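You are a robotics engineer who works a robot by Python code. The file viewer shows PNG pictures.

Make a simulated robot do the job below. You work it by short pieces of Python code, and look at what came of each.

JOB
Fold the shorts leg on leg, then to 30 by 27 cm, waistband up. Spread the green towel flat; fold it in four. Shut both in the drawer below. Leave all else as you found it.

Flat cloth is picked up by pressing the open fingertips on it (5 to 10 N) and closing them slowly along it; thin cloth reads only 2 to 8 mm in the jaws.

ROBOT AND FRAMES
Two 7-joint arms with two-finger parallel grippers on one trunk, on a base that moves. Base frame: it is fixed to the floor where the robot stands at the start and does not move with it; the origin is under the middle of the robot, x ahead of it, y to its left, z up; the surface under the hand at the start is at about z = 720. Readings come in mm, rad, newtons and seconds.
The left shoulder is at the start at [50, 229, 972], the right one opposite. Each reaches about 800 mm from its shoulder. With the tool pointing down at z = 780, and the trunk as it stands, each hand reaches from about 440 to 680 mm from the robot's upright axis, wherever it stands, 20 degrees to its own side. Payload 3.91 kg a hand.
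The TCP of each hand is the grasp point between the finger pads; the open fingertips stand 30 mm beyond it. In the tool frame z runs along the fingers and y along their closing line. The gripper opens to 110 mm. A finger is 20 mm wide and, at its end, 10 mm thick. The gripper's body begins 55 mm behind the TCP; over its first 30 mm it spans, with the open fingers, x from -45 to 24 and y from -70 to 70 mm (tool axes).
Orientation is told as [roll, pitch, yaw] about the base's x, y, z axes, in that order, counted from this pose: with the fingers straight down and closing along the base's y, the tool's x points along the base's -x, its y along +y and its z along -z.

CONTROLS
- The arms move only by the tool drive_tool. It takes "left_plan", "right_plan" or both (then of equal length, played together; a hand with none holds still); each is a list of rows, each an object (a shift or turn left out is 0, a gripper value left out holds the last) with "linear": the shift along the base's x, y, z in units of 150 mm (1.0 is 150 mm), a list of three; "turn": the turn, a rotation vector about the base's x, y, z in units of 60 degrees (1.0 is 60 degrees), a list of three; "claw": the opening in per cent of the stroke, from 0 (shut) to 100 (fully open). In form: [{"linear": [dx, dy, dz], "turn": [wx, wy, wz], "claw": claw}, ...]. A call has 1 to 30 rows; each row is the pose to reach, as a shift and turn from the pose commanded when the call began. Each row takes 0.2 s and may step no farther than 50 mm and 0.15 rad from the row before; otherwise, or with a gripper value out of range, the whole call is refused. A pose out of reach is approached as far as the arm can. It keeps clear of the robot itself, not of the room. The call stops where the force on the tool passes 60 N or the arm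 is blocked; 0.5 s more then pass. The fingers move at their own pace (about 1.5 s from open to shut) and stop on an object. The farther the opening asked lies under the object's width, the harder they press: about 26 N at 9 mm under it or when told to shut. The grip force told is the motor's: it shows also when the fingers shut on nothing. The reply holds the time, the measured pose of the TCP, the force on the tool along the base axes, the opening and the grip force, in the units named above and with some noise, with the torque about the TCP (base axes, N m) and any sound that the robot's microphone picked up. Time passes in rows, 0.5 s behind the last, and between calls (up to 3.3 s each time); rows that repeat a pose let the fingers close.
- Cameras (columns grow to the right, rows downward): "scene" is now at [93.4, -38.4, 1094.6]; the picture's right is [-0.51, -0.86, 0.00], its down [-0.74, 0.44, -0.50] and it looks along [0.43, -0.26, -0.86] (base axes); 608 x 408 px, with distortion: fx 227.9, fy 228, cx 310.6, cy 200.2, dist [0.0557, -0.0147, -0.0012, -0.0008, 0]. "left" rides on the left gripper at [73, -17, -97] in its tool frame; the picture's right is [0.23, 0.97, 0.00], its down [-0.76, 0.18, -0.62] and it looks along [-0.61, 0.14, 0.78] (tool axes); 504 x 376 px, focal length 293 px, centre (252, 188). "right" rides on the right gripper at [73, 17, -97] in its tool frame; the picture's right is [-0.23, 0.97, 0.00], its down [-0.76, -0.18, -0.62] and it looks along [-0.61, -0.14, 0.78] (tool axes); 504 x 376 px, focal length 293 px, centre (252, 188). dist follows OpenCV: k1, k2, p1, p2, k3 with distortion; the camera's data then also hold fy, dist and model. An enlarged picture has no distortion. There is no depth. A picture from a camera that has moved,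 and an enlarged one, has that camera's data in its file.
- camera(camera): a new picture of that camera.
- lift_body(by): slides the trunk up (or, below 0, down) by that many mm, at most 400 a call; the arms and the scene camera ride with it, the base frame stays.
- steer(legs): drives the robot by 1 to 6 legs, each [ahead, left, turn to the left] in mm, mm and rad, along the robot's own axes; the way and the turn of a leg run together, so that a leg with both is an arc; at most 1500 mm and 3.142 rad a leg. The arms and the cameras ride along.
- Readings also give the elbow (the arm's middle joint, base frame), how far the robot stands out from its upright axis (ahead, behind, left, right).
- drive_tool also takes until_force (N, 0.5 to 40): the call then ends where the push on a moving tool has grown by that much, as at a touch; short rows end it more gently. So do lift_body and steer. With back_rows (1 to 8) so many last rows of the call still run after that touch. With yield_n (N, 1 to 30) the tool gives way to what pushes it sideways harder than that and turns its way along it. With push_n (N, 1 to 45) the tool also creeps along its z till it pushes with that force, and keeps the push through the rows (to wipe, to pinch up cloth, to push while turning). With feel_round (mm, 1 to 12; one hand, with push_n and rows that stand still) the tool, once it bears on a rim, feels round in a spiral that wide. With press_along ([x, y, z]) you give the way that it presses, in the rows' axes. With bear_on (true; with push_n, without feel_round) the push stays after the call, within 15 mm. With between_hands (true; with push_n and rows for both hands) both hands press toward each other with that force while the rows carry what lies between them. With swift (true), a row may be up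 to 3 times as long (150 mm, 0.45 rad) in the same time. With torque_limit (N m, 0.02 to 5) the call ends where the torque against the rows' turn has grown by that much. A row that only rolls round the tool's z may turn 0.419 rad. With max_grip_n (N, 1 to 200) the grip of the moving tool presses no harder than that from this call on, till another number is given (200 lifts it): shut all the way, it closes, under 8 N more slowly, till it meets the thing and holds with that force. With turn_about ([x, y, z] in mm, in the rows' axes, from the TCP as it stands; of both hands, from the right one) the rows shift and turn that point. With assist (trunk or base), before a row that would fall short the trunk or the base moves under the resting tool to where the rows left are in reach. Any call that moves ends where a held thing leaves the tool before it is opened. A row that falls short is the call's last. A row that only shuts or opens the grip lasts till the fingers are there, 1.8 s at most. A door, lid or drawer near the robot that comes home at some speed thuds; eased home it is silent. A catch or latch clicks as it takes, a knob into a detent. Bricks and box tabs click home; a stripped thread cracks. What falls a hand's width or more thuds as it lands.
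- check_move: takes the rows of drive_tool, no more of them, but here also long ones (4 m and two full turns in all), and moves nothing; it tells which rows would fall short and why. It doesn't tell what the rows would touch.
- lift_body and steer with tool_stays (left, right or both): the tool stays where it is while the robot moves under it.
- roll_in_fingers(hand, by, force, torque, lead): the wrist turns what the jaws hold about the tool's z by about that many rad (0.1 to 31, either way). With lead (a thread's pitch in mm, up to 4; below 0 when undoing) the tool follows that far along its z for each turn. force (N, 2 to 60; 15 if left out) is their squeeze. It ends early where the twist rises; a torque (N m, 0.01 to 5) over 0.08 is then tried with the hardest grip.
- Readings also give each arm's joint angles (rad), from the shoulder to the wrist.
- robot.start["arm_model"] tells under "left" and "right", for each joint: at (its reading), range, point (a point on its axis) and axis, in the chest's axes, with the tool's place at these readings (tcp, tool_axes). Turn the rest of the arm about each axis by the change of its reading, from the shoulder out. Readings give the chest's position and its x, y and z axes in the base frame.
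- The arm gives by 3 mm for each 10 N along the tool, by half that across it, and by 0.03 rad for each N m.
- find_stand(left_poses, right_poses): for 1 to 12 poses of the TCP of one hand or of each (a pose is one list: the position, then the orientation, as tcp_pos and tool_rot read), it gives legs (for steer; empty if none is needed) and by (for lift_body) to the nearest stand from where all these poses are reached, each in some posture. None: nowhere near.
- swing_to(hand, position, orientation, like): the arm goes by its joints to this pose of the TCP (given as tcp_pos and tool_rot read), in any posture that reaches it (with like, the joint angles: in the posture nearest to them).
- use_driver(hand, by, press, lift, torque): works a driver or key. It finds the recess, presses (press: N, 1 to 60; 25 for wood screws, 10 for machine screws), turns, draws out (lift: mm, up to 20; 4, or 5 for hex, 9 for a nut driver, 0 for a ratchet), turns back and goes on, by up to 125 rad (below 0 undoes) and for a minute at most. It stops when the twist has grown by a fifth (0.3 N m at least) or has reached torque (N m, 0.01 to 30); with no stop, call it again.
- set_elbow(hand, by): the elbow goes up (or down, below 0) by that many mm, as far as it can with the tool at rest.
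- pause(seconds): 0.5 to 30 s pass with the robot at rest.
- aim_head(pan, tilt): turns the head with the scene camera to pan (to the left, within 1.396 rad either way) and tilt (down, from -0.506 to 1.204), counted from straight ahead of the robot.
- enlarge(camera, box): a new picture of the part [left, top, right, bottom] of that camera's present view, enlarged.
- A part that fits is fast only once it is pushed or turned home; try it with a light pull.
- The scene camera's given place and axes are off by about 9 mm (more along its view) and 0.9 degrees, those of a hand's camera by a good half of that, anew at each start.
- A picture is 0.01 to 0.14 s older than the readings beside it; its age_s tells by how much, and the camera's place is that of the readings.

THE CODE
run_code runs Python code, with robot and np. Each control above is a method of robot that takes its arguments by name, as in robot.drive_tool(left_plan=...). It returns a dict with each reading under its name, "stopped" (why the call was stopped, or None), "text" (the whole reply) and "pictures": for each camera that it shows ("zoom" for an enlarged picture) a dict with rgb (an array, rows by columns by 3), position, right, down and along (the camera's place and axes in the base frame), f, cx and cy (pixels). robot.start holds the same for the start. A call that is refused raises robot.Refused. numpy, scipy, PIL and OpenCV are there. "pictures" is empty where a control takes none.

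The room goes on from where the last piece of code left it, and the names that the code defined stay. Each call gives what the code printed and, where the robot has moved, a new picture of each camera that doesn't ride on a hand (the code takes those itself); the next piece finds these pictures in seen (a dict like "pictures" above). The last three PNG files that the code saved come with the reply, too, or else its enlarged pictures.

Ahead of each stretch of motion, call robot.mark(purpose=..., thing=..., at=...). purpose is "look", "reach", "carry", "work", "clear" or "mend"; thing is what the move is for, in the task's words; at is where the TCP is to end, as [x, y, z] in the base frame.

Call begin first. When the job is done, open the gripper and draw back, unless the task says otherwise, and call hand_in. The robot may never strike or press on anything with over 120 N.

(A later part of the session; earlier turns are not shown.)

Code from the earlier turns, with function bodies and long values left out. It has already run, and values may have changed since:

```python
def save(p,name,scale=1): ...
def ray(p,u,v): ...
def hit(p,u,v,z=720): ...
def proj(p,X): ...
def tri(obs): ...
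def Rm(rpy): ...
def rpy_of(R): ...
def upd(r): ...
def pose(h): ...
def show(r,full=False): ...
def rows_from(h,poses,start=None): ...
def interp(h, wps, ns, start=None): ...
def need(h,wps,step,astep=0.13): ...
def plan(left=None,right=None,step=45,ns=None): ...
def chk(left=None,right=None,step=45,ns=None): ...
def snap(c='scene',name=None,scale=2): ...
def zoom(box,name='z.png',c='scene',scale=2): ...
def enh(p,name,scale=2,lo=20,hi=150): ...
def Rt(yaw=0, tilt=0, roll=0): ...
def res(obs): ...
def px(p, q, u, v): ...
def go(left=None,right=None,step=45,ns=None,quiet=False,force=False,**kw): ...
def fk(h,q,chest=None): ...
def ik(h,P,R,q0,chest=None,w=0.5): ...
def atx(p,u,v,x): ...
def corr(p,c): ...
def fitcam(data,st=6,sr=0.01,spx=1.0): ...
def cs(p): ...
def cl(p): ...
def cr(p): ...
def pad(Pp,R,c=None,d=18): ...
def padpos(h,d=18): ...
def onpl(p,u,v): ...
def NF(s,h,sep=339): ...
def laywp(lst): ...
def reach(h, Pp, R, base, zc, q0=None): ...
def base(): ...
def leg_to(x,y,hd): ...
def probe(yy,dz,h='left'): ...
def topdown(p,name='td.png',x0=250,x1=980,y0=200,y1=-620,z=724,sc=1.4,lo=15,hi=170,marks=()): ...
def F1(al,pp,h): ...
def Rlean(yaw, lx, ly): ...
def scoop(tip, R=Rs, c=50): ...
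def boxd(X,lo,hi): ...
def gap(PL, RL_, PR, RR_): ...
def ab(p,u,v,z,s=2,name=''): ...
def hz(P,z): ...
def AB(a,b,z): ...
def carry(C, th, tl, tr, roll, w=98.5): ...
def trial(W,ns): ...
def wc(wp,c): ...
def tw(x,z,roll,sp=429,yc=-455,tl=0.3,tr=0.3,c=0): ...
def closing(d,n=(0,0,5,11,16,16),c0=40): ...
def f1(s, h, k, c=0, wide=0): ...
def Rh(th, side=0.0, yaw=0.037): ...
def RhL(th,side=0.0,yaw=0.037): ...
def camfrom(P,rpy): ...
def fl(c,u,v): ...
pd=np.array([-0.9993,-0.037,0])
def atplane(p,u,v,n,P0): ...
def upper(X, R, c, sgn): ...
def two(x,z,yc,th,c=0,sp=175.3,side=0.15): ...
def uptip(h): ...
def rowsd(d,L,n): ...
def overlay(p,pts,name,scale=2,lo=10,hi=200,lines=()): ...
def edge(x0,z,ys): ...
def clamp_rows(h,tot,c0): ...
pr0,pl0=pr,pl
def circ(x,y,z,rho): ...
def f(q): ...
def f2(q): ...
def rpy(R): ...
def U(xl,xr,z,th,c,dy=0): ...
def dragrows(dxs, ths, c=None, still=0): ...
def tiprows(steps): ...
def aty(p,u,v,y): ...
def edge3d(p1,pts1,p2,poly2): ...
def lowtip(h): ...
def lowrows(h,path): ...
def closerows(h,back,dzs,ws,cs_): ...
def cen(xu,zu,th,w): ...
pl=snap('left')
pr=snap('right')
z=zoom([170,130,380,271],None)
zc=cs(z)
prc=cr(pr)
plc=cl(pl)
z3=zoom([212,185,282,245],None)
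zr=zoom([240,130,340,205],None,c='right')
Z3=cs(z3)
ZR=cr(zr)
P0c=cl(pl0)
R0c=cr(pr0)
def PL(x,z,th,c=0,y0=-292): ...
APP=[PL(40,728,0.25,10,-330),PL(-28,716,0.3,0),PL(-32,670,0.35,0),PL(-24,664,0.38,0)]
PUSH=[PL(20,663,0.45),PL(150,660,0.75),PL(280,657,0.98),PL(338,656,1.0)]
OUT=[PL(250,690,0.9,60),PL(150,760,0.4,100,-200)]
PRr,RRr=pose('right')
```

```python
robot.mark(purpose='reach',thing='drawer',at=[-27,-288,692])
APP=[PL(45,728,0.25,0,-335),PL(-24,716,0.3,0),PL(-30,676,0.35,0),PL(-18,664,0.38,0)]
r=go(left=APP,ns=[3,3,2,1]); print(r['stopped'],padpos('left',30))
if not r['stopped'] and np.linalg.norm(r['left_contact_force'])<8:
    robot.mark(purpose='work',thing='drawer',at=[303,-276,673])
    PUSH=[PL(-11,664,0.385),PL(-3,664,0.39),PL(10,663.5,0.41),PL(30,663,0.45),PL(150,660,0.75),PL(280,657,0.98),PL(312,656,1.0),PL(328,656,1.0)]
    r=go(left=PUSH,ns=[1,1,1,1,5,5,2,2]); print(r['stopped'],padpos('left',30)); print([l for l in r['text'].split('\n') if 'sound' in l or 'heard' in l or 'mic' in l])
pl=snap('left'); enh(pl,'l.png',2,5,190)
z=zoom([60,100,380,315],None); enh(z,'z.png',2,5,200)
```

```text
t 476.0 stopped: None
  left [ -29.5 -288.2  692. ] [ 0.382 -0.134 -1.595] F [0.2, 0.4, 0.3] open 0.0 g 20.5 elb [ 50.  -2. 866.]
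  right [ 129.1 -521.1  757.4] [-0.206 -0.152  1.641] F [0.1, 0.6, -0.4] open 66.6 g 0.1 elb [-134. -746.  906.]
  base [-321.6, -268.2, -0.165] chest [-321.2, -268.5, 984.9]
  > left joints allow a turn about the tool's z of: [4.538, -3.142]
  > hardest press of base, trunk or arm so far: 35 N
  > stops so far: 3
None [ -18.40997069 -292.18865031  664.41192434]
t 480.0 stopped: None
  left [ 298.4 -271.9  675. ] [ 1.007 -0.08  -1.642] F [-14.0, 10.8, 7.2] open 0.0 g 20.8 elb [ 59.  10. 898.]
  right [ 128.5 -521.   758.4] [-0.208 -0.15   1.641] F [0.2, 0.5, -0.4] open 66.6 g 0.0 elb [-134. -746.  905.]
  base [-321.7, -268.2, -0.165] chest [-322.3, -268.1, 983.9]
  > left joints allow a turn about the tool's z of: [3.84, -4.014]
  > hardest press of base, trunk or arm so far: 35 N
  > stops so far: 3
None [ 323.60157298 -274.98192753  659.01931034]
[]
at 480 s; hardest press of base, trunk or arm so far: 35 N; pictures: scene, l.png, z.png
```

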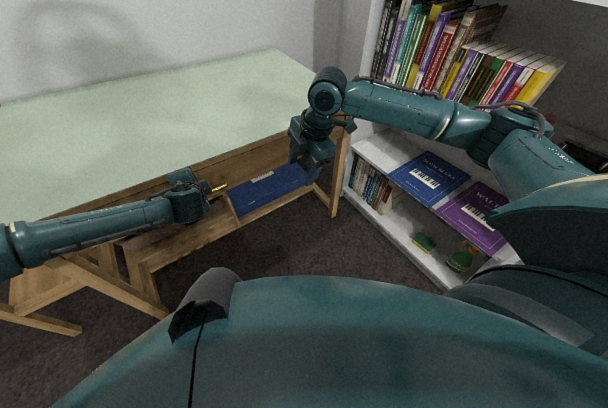

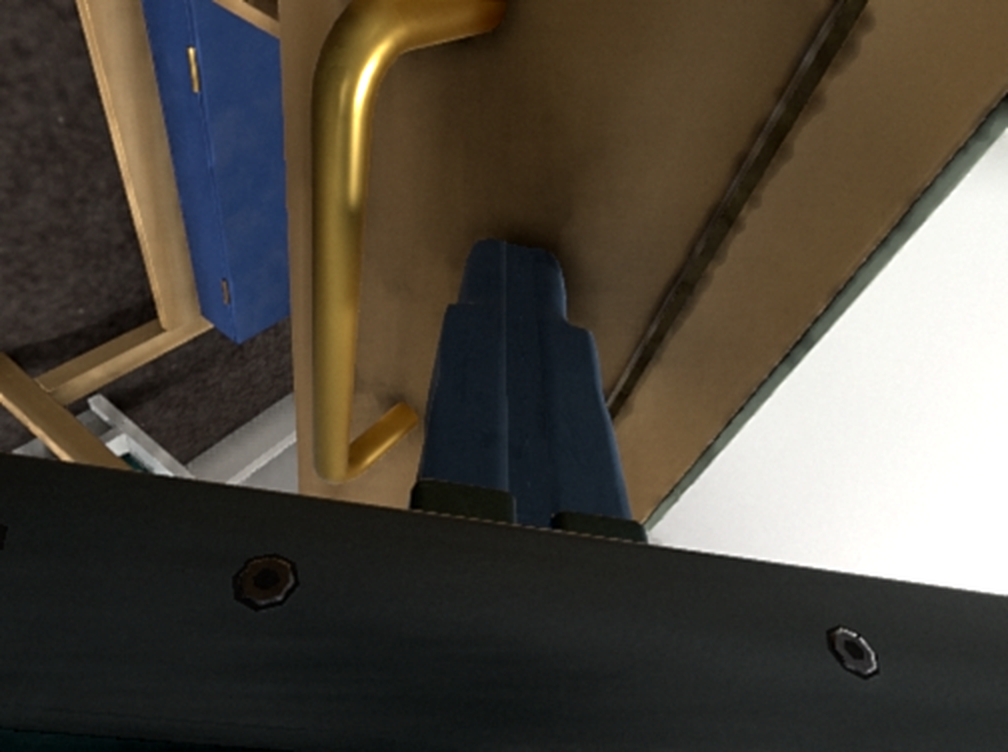

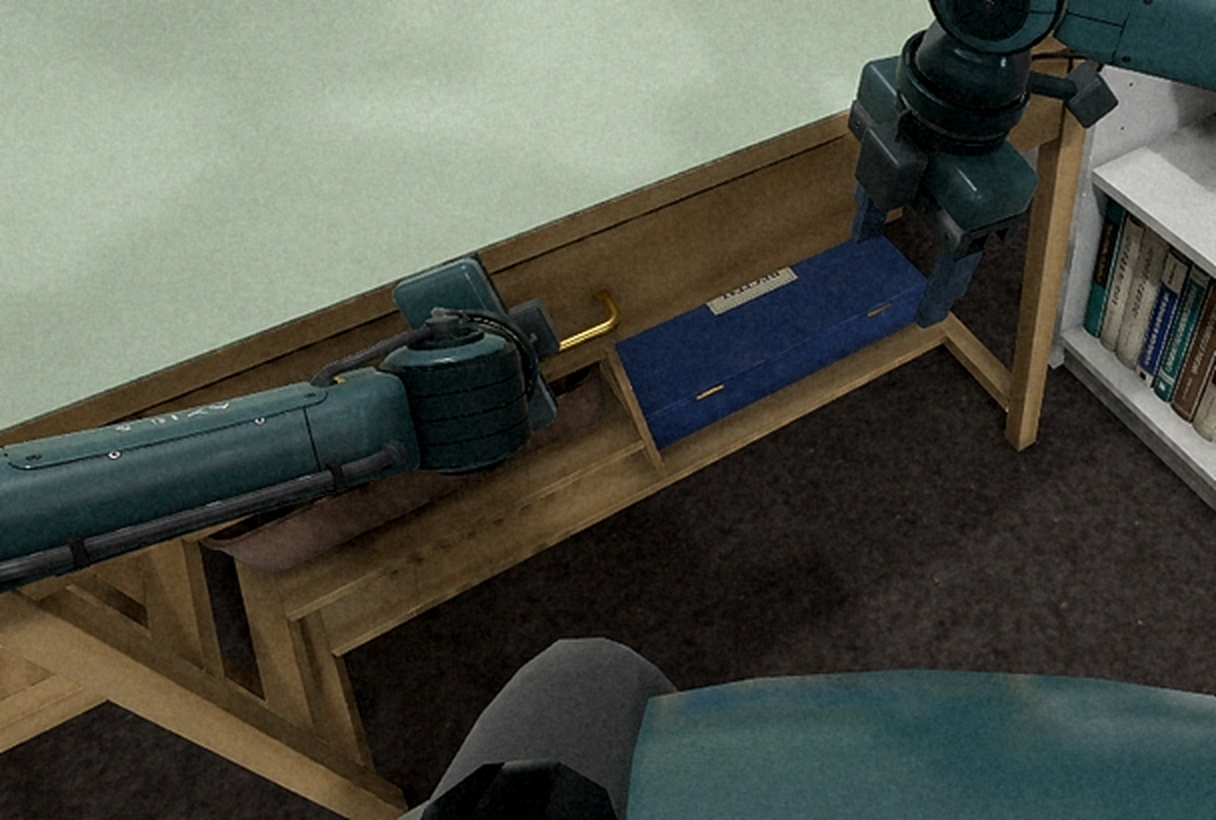

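```python
plc=cl(pl); print('bar',[hit(plc,u/2,v/2,632).round(1) for u,v in [(340,120),(335,280),(332,440)]])
robot.mark(purpose='work',thing='drawer',at=[317,-271,675])
ds=[3,6,9,11.5,13.5]+list(np.arange(15,27,1.2))
rows=[{'linear':((-pd*d+np.array([0,3,2])*min(1,d/9))/150).tolist()} for d in ds]
r=upd(robot.drive_tool(left_plan=rows,until_force=10)); show(r); print(r['stopped'],padpos('left',30))
print([l for l in r['text'].split('\n') if not l.startswith(('left_','right_','chest','robot x','head','stands','trunk'))])
pl=snap('left'); enh(pl,'l.png',2,5,190)
plc=cl(pl); 
z=zoom([200,110,380,231],None); enh(z,'z.png',2,5,170)
```

```text
bar [array([ 295.5, -242.5,  632. ]), array([ 297. , -277.1,  632. ]), array([ 300.3, -335.6,  632. ])]
t 482.4 stopped: stopped in row 10 (left hand): the force on the tool changed by as much as was asked; the commanded pose now lies on the row's line, as far along as the tool got
  left [ 312.1 -271.   675. ] [ 1.002 -0.082 -1.651] F [-2.8, 2.0, 1.5] open 0.0 g 21.1 elb [ 60.   9. 899.]
  right [ 129.2 -521.4  757.6] [-0.206 -0.152  1.641] F [0.2, 0.8, -0.4] open 66.6 g 0.0 elb [-134. -746.  905.]
  base [-321.5, -268.2, -0.165] chest [-321.2, -268.4, 983.9]
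  > left joints allow a turn about the tool's z of: [3.84, -4.014]
  > hardest press of base, trunk or arm so far: 35 N
  > stops so far: 3
  > stopped in row 10 (left hand): the force on the tool changed by as much as was asked; the commanded pose now lies on the row's line, as far along as the tool got
stopped in row 10 (left hand): the force on the tool changed by as much as was asked; the commanded pose now lies on the row's line, as far along as the tool got [ 337.18920645 -274.3443572   658.89574607]
['t: 482.4', "left joints allow a turn about the tool's z of: [3.84, -4.014]", 'hardest press of base, trunk or arm so far: 35 N', 'stops so far: 3', "stopped in row 10 (left hand): the force on the tool changed by as much as was asked; the commanded pose now lies on the row's line, as far along as the tool got"]
at 482 s; hardest press of base, trunk or arm so far: 35 N; pictures: scene, l.png, z.png
```

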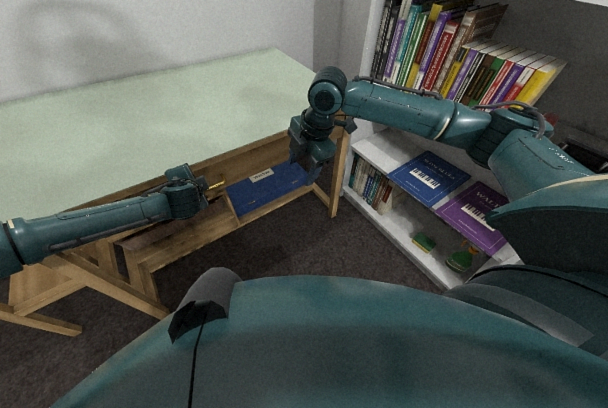

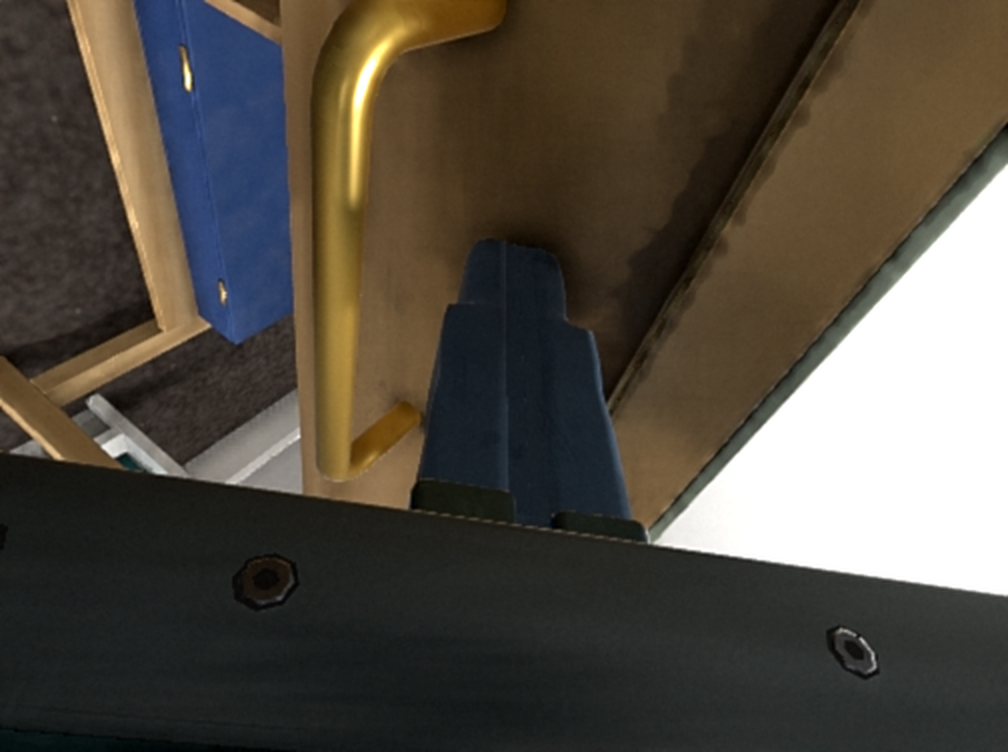

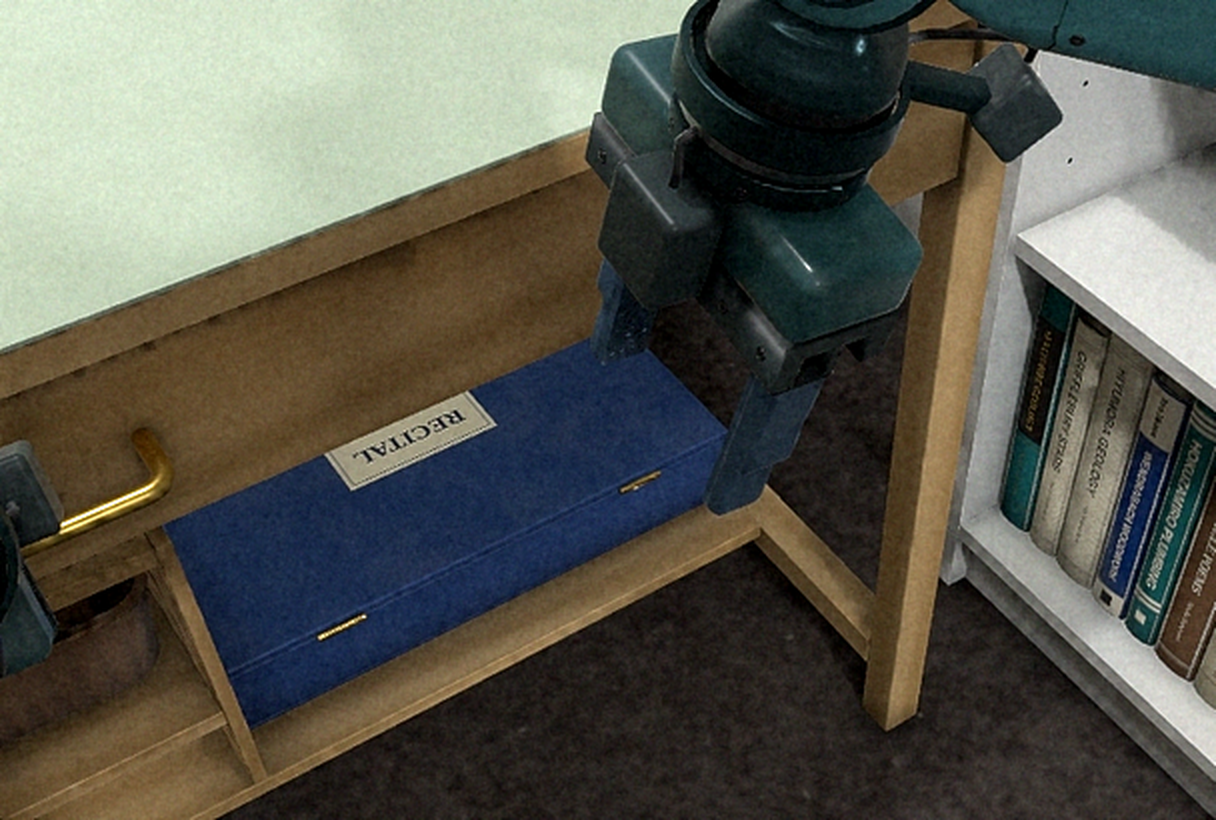

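```python
print('bar',[hit(plc,u/2,v/2,632).round(1) for u,v in [(338,120),(336,280),(335,440)]])
robot.mark(purpose='clear',thing='drawer',at=[135,-196,790])
P,R=pose('left')
OUT=[(P-R[:,2]*25,R,0),(P-R[:,2]*65,R,0),PL(215,738,0.75,100,-255),PL(150,765,0.45,100,-205)]
r=go(left=OUT,ns=[1,1,3,4]); print(r['stopped'])
p=snap('scene','s.png')
z=zoom([30,130,350,345],None); enh(z,'z.png',2,5,170)
pr=snap('right'); enh(pr,'r.png',2,5,190)
```

```text
bar [array([ 308.8, -241.7,  632. ]), array([ 310.8, -276.7,  632. ]), array([ 314.5, -336.4,  632. ])]
t 484.8 stopped: None
  left [ 137.3 -195.8  791.1] [ 0.463 -0.145 -1.606] F [0.3, 0.4, 0.3] open 109.8 g 0.2 elb [ 19. 130. 981.]
  right [ 129.2 -521.3  757.3] [-0.206 -0.152  1.641] F [0.2, 0.7, -0.2] open 66.6 g 0.0 elb [-135. -746.  907.]
  base [-321.6, -268.2, -0.165] chest [-321.2, -268.6, 986.9]
  > left joints allow a turn about the tool's z of: [3.316, -3.491]
  > hardest press of base, trunk or arm so far: 35 N
  > stops so far: 3
None
at 485 s; hardest press of base, trunk or arm so far: 35 N; pictures: scene, s.png, z.png, r.png
```

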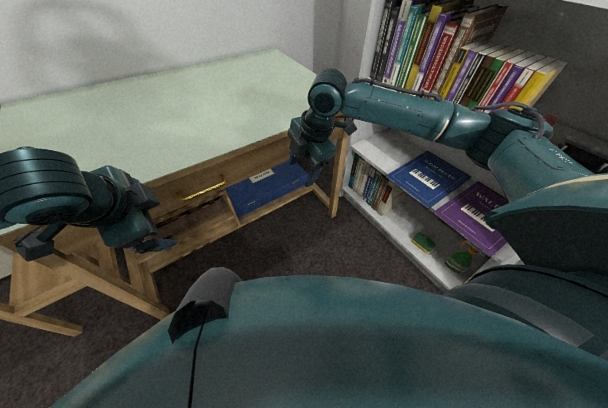

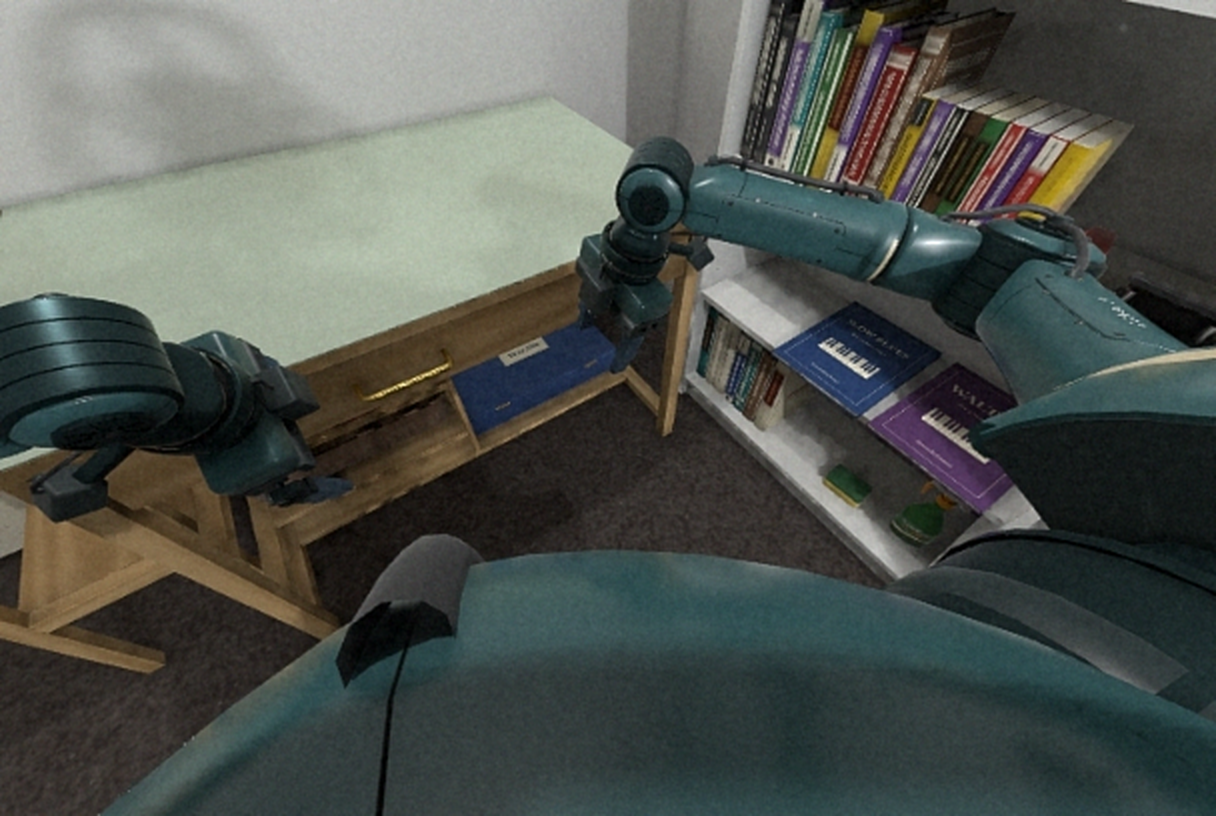

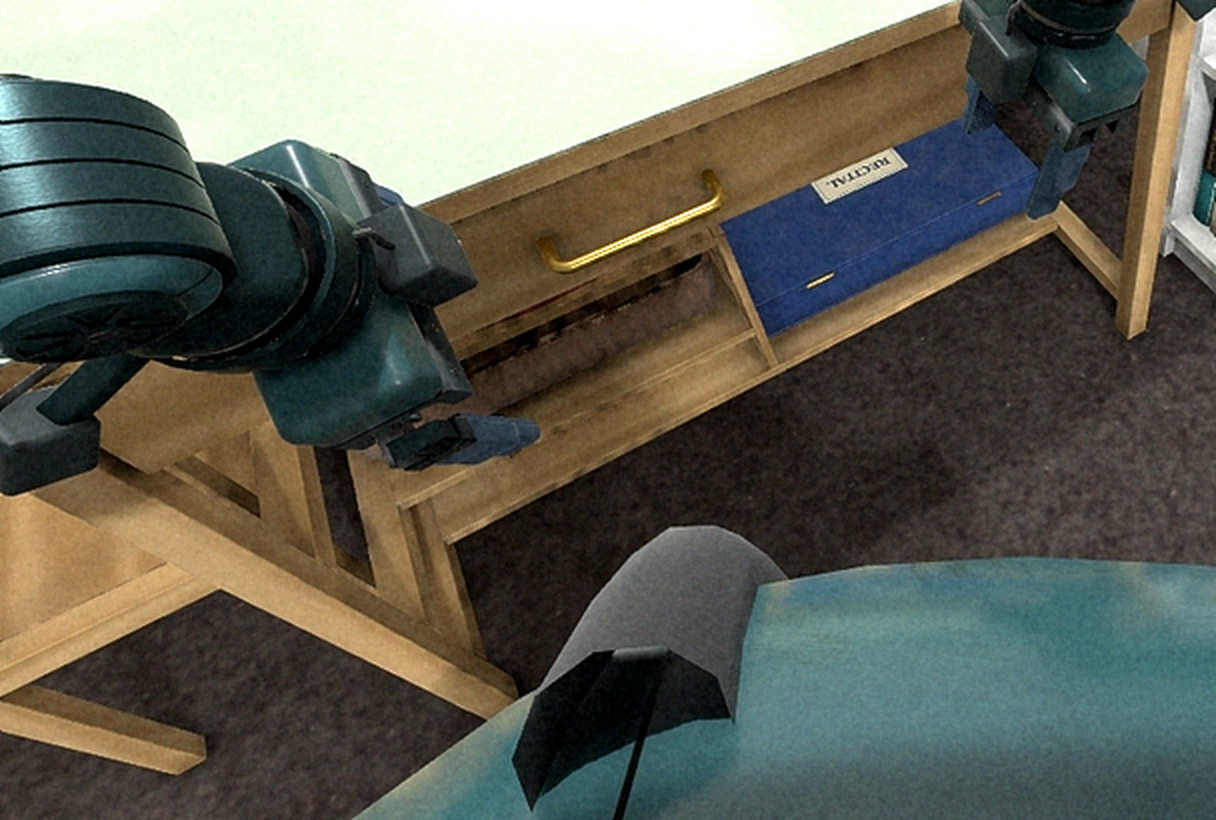

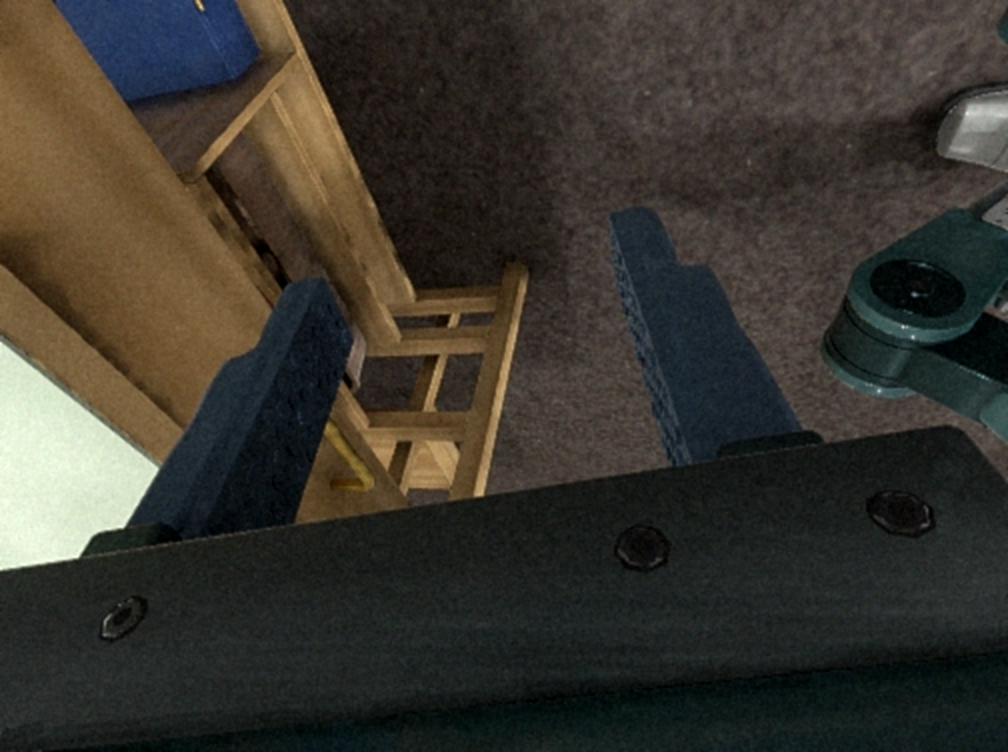

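```python
zc=cs(z)
print([hit(zc,u/2,v/2,631.5).round(1) for u,v in [(575,264),(640,236),(705,207)]])
pl=snap('left'); enh(pl,'l.png',2,5,190)
z=zoom([30,225,130,292],None); enh(z,'z.png',2,5,150)
```

```text
[array([ 305.3, -238. ,  631.5]), array([ 307.7, -286.7,  631.5]), array([ 311.2, -338.4,  631.5])]
at 485 s; hardest press of base, trunk or arm so far: 35 N; pictures: l.png, z.png
```

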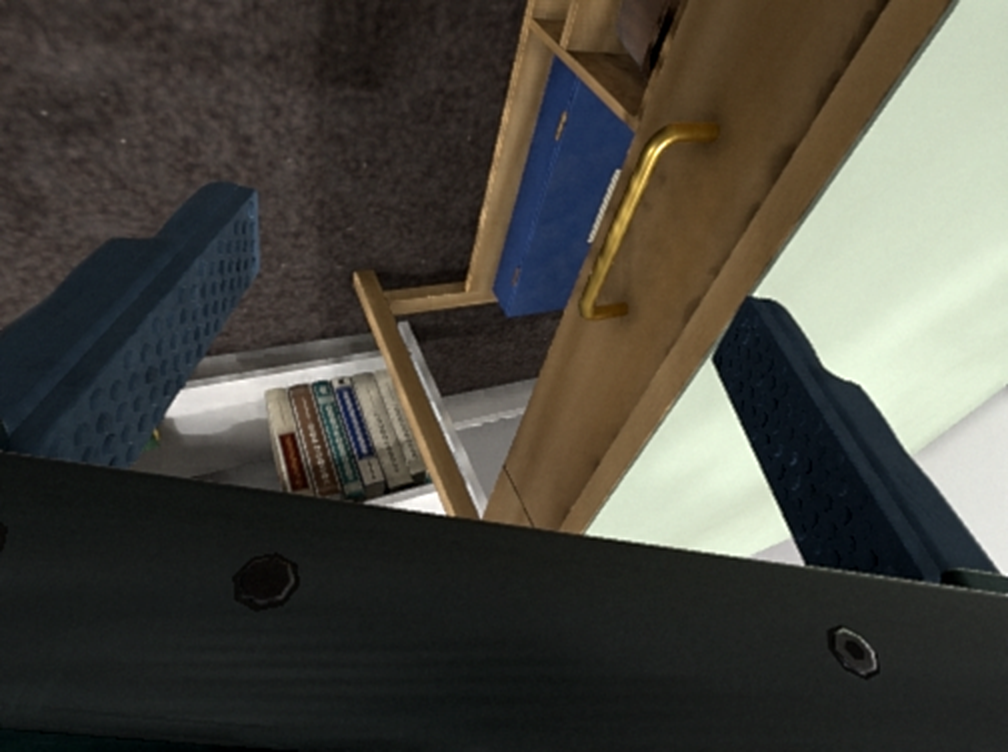

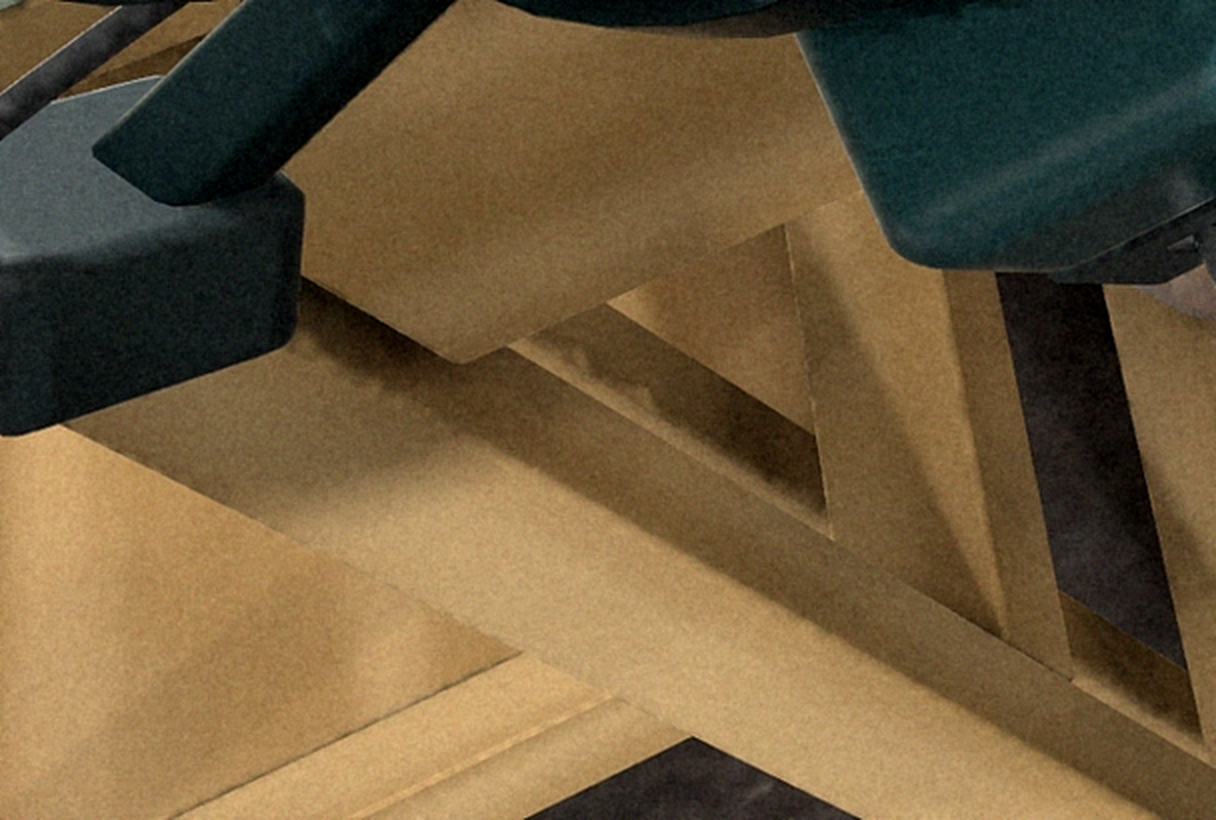

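Request:
hand_in()

```text
Handed in.
```

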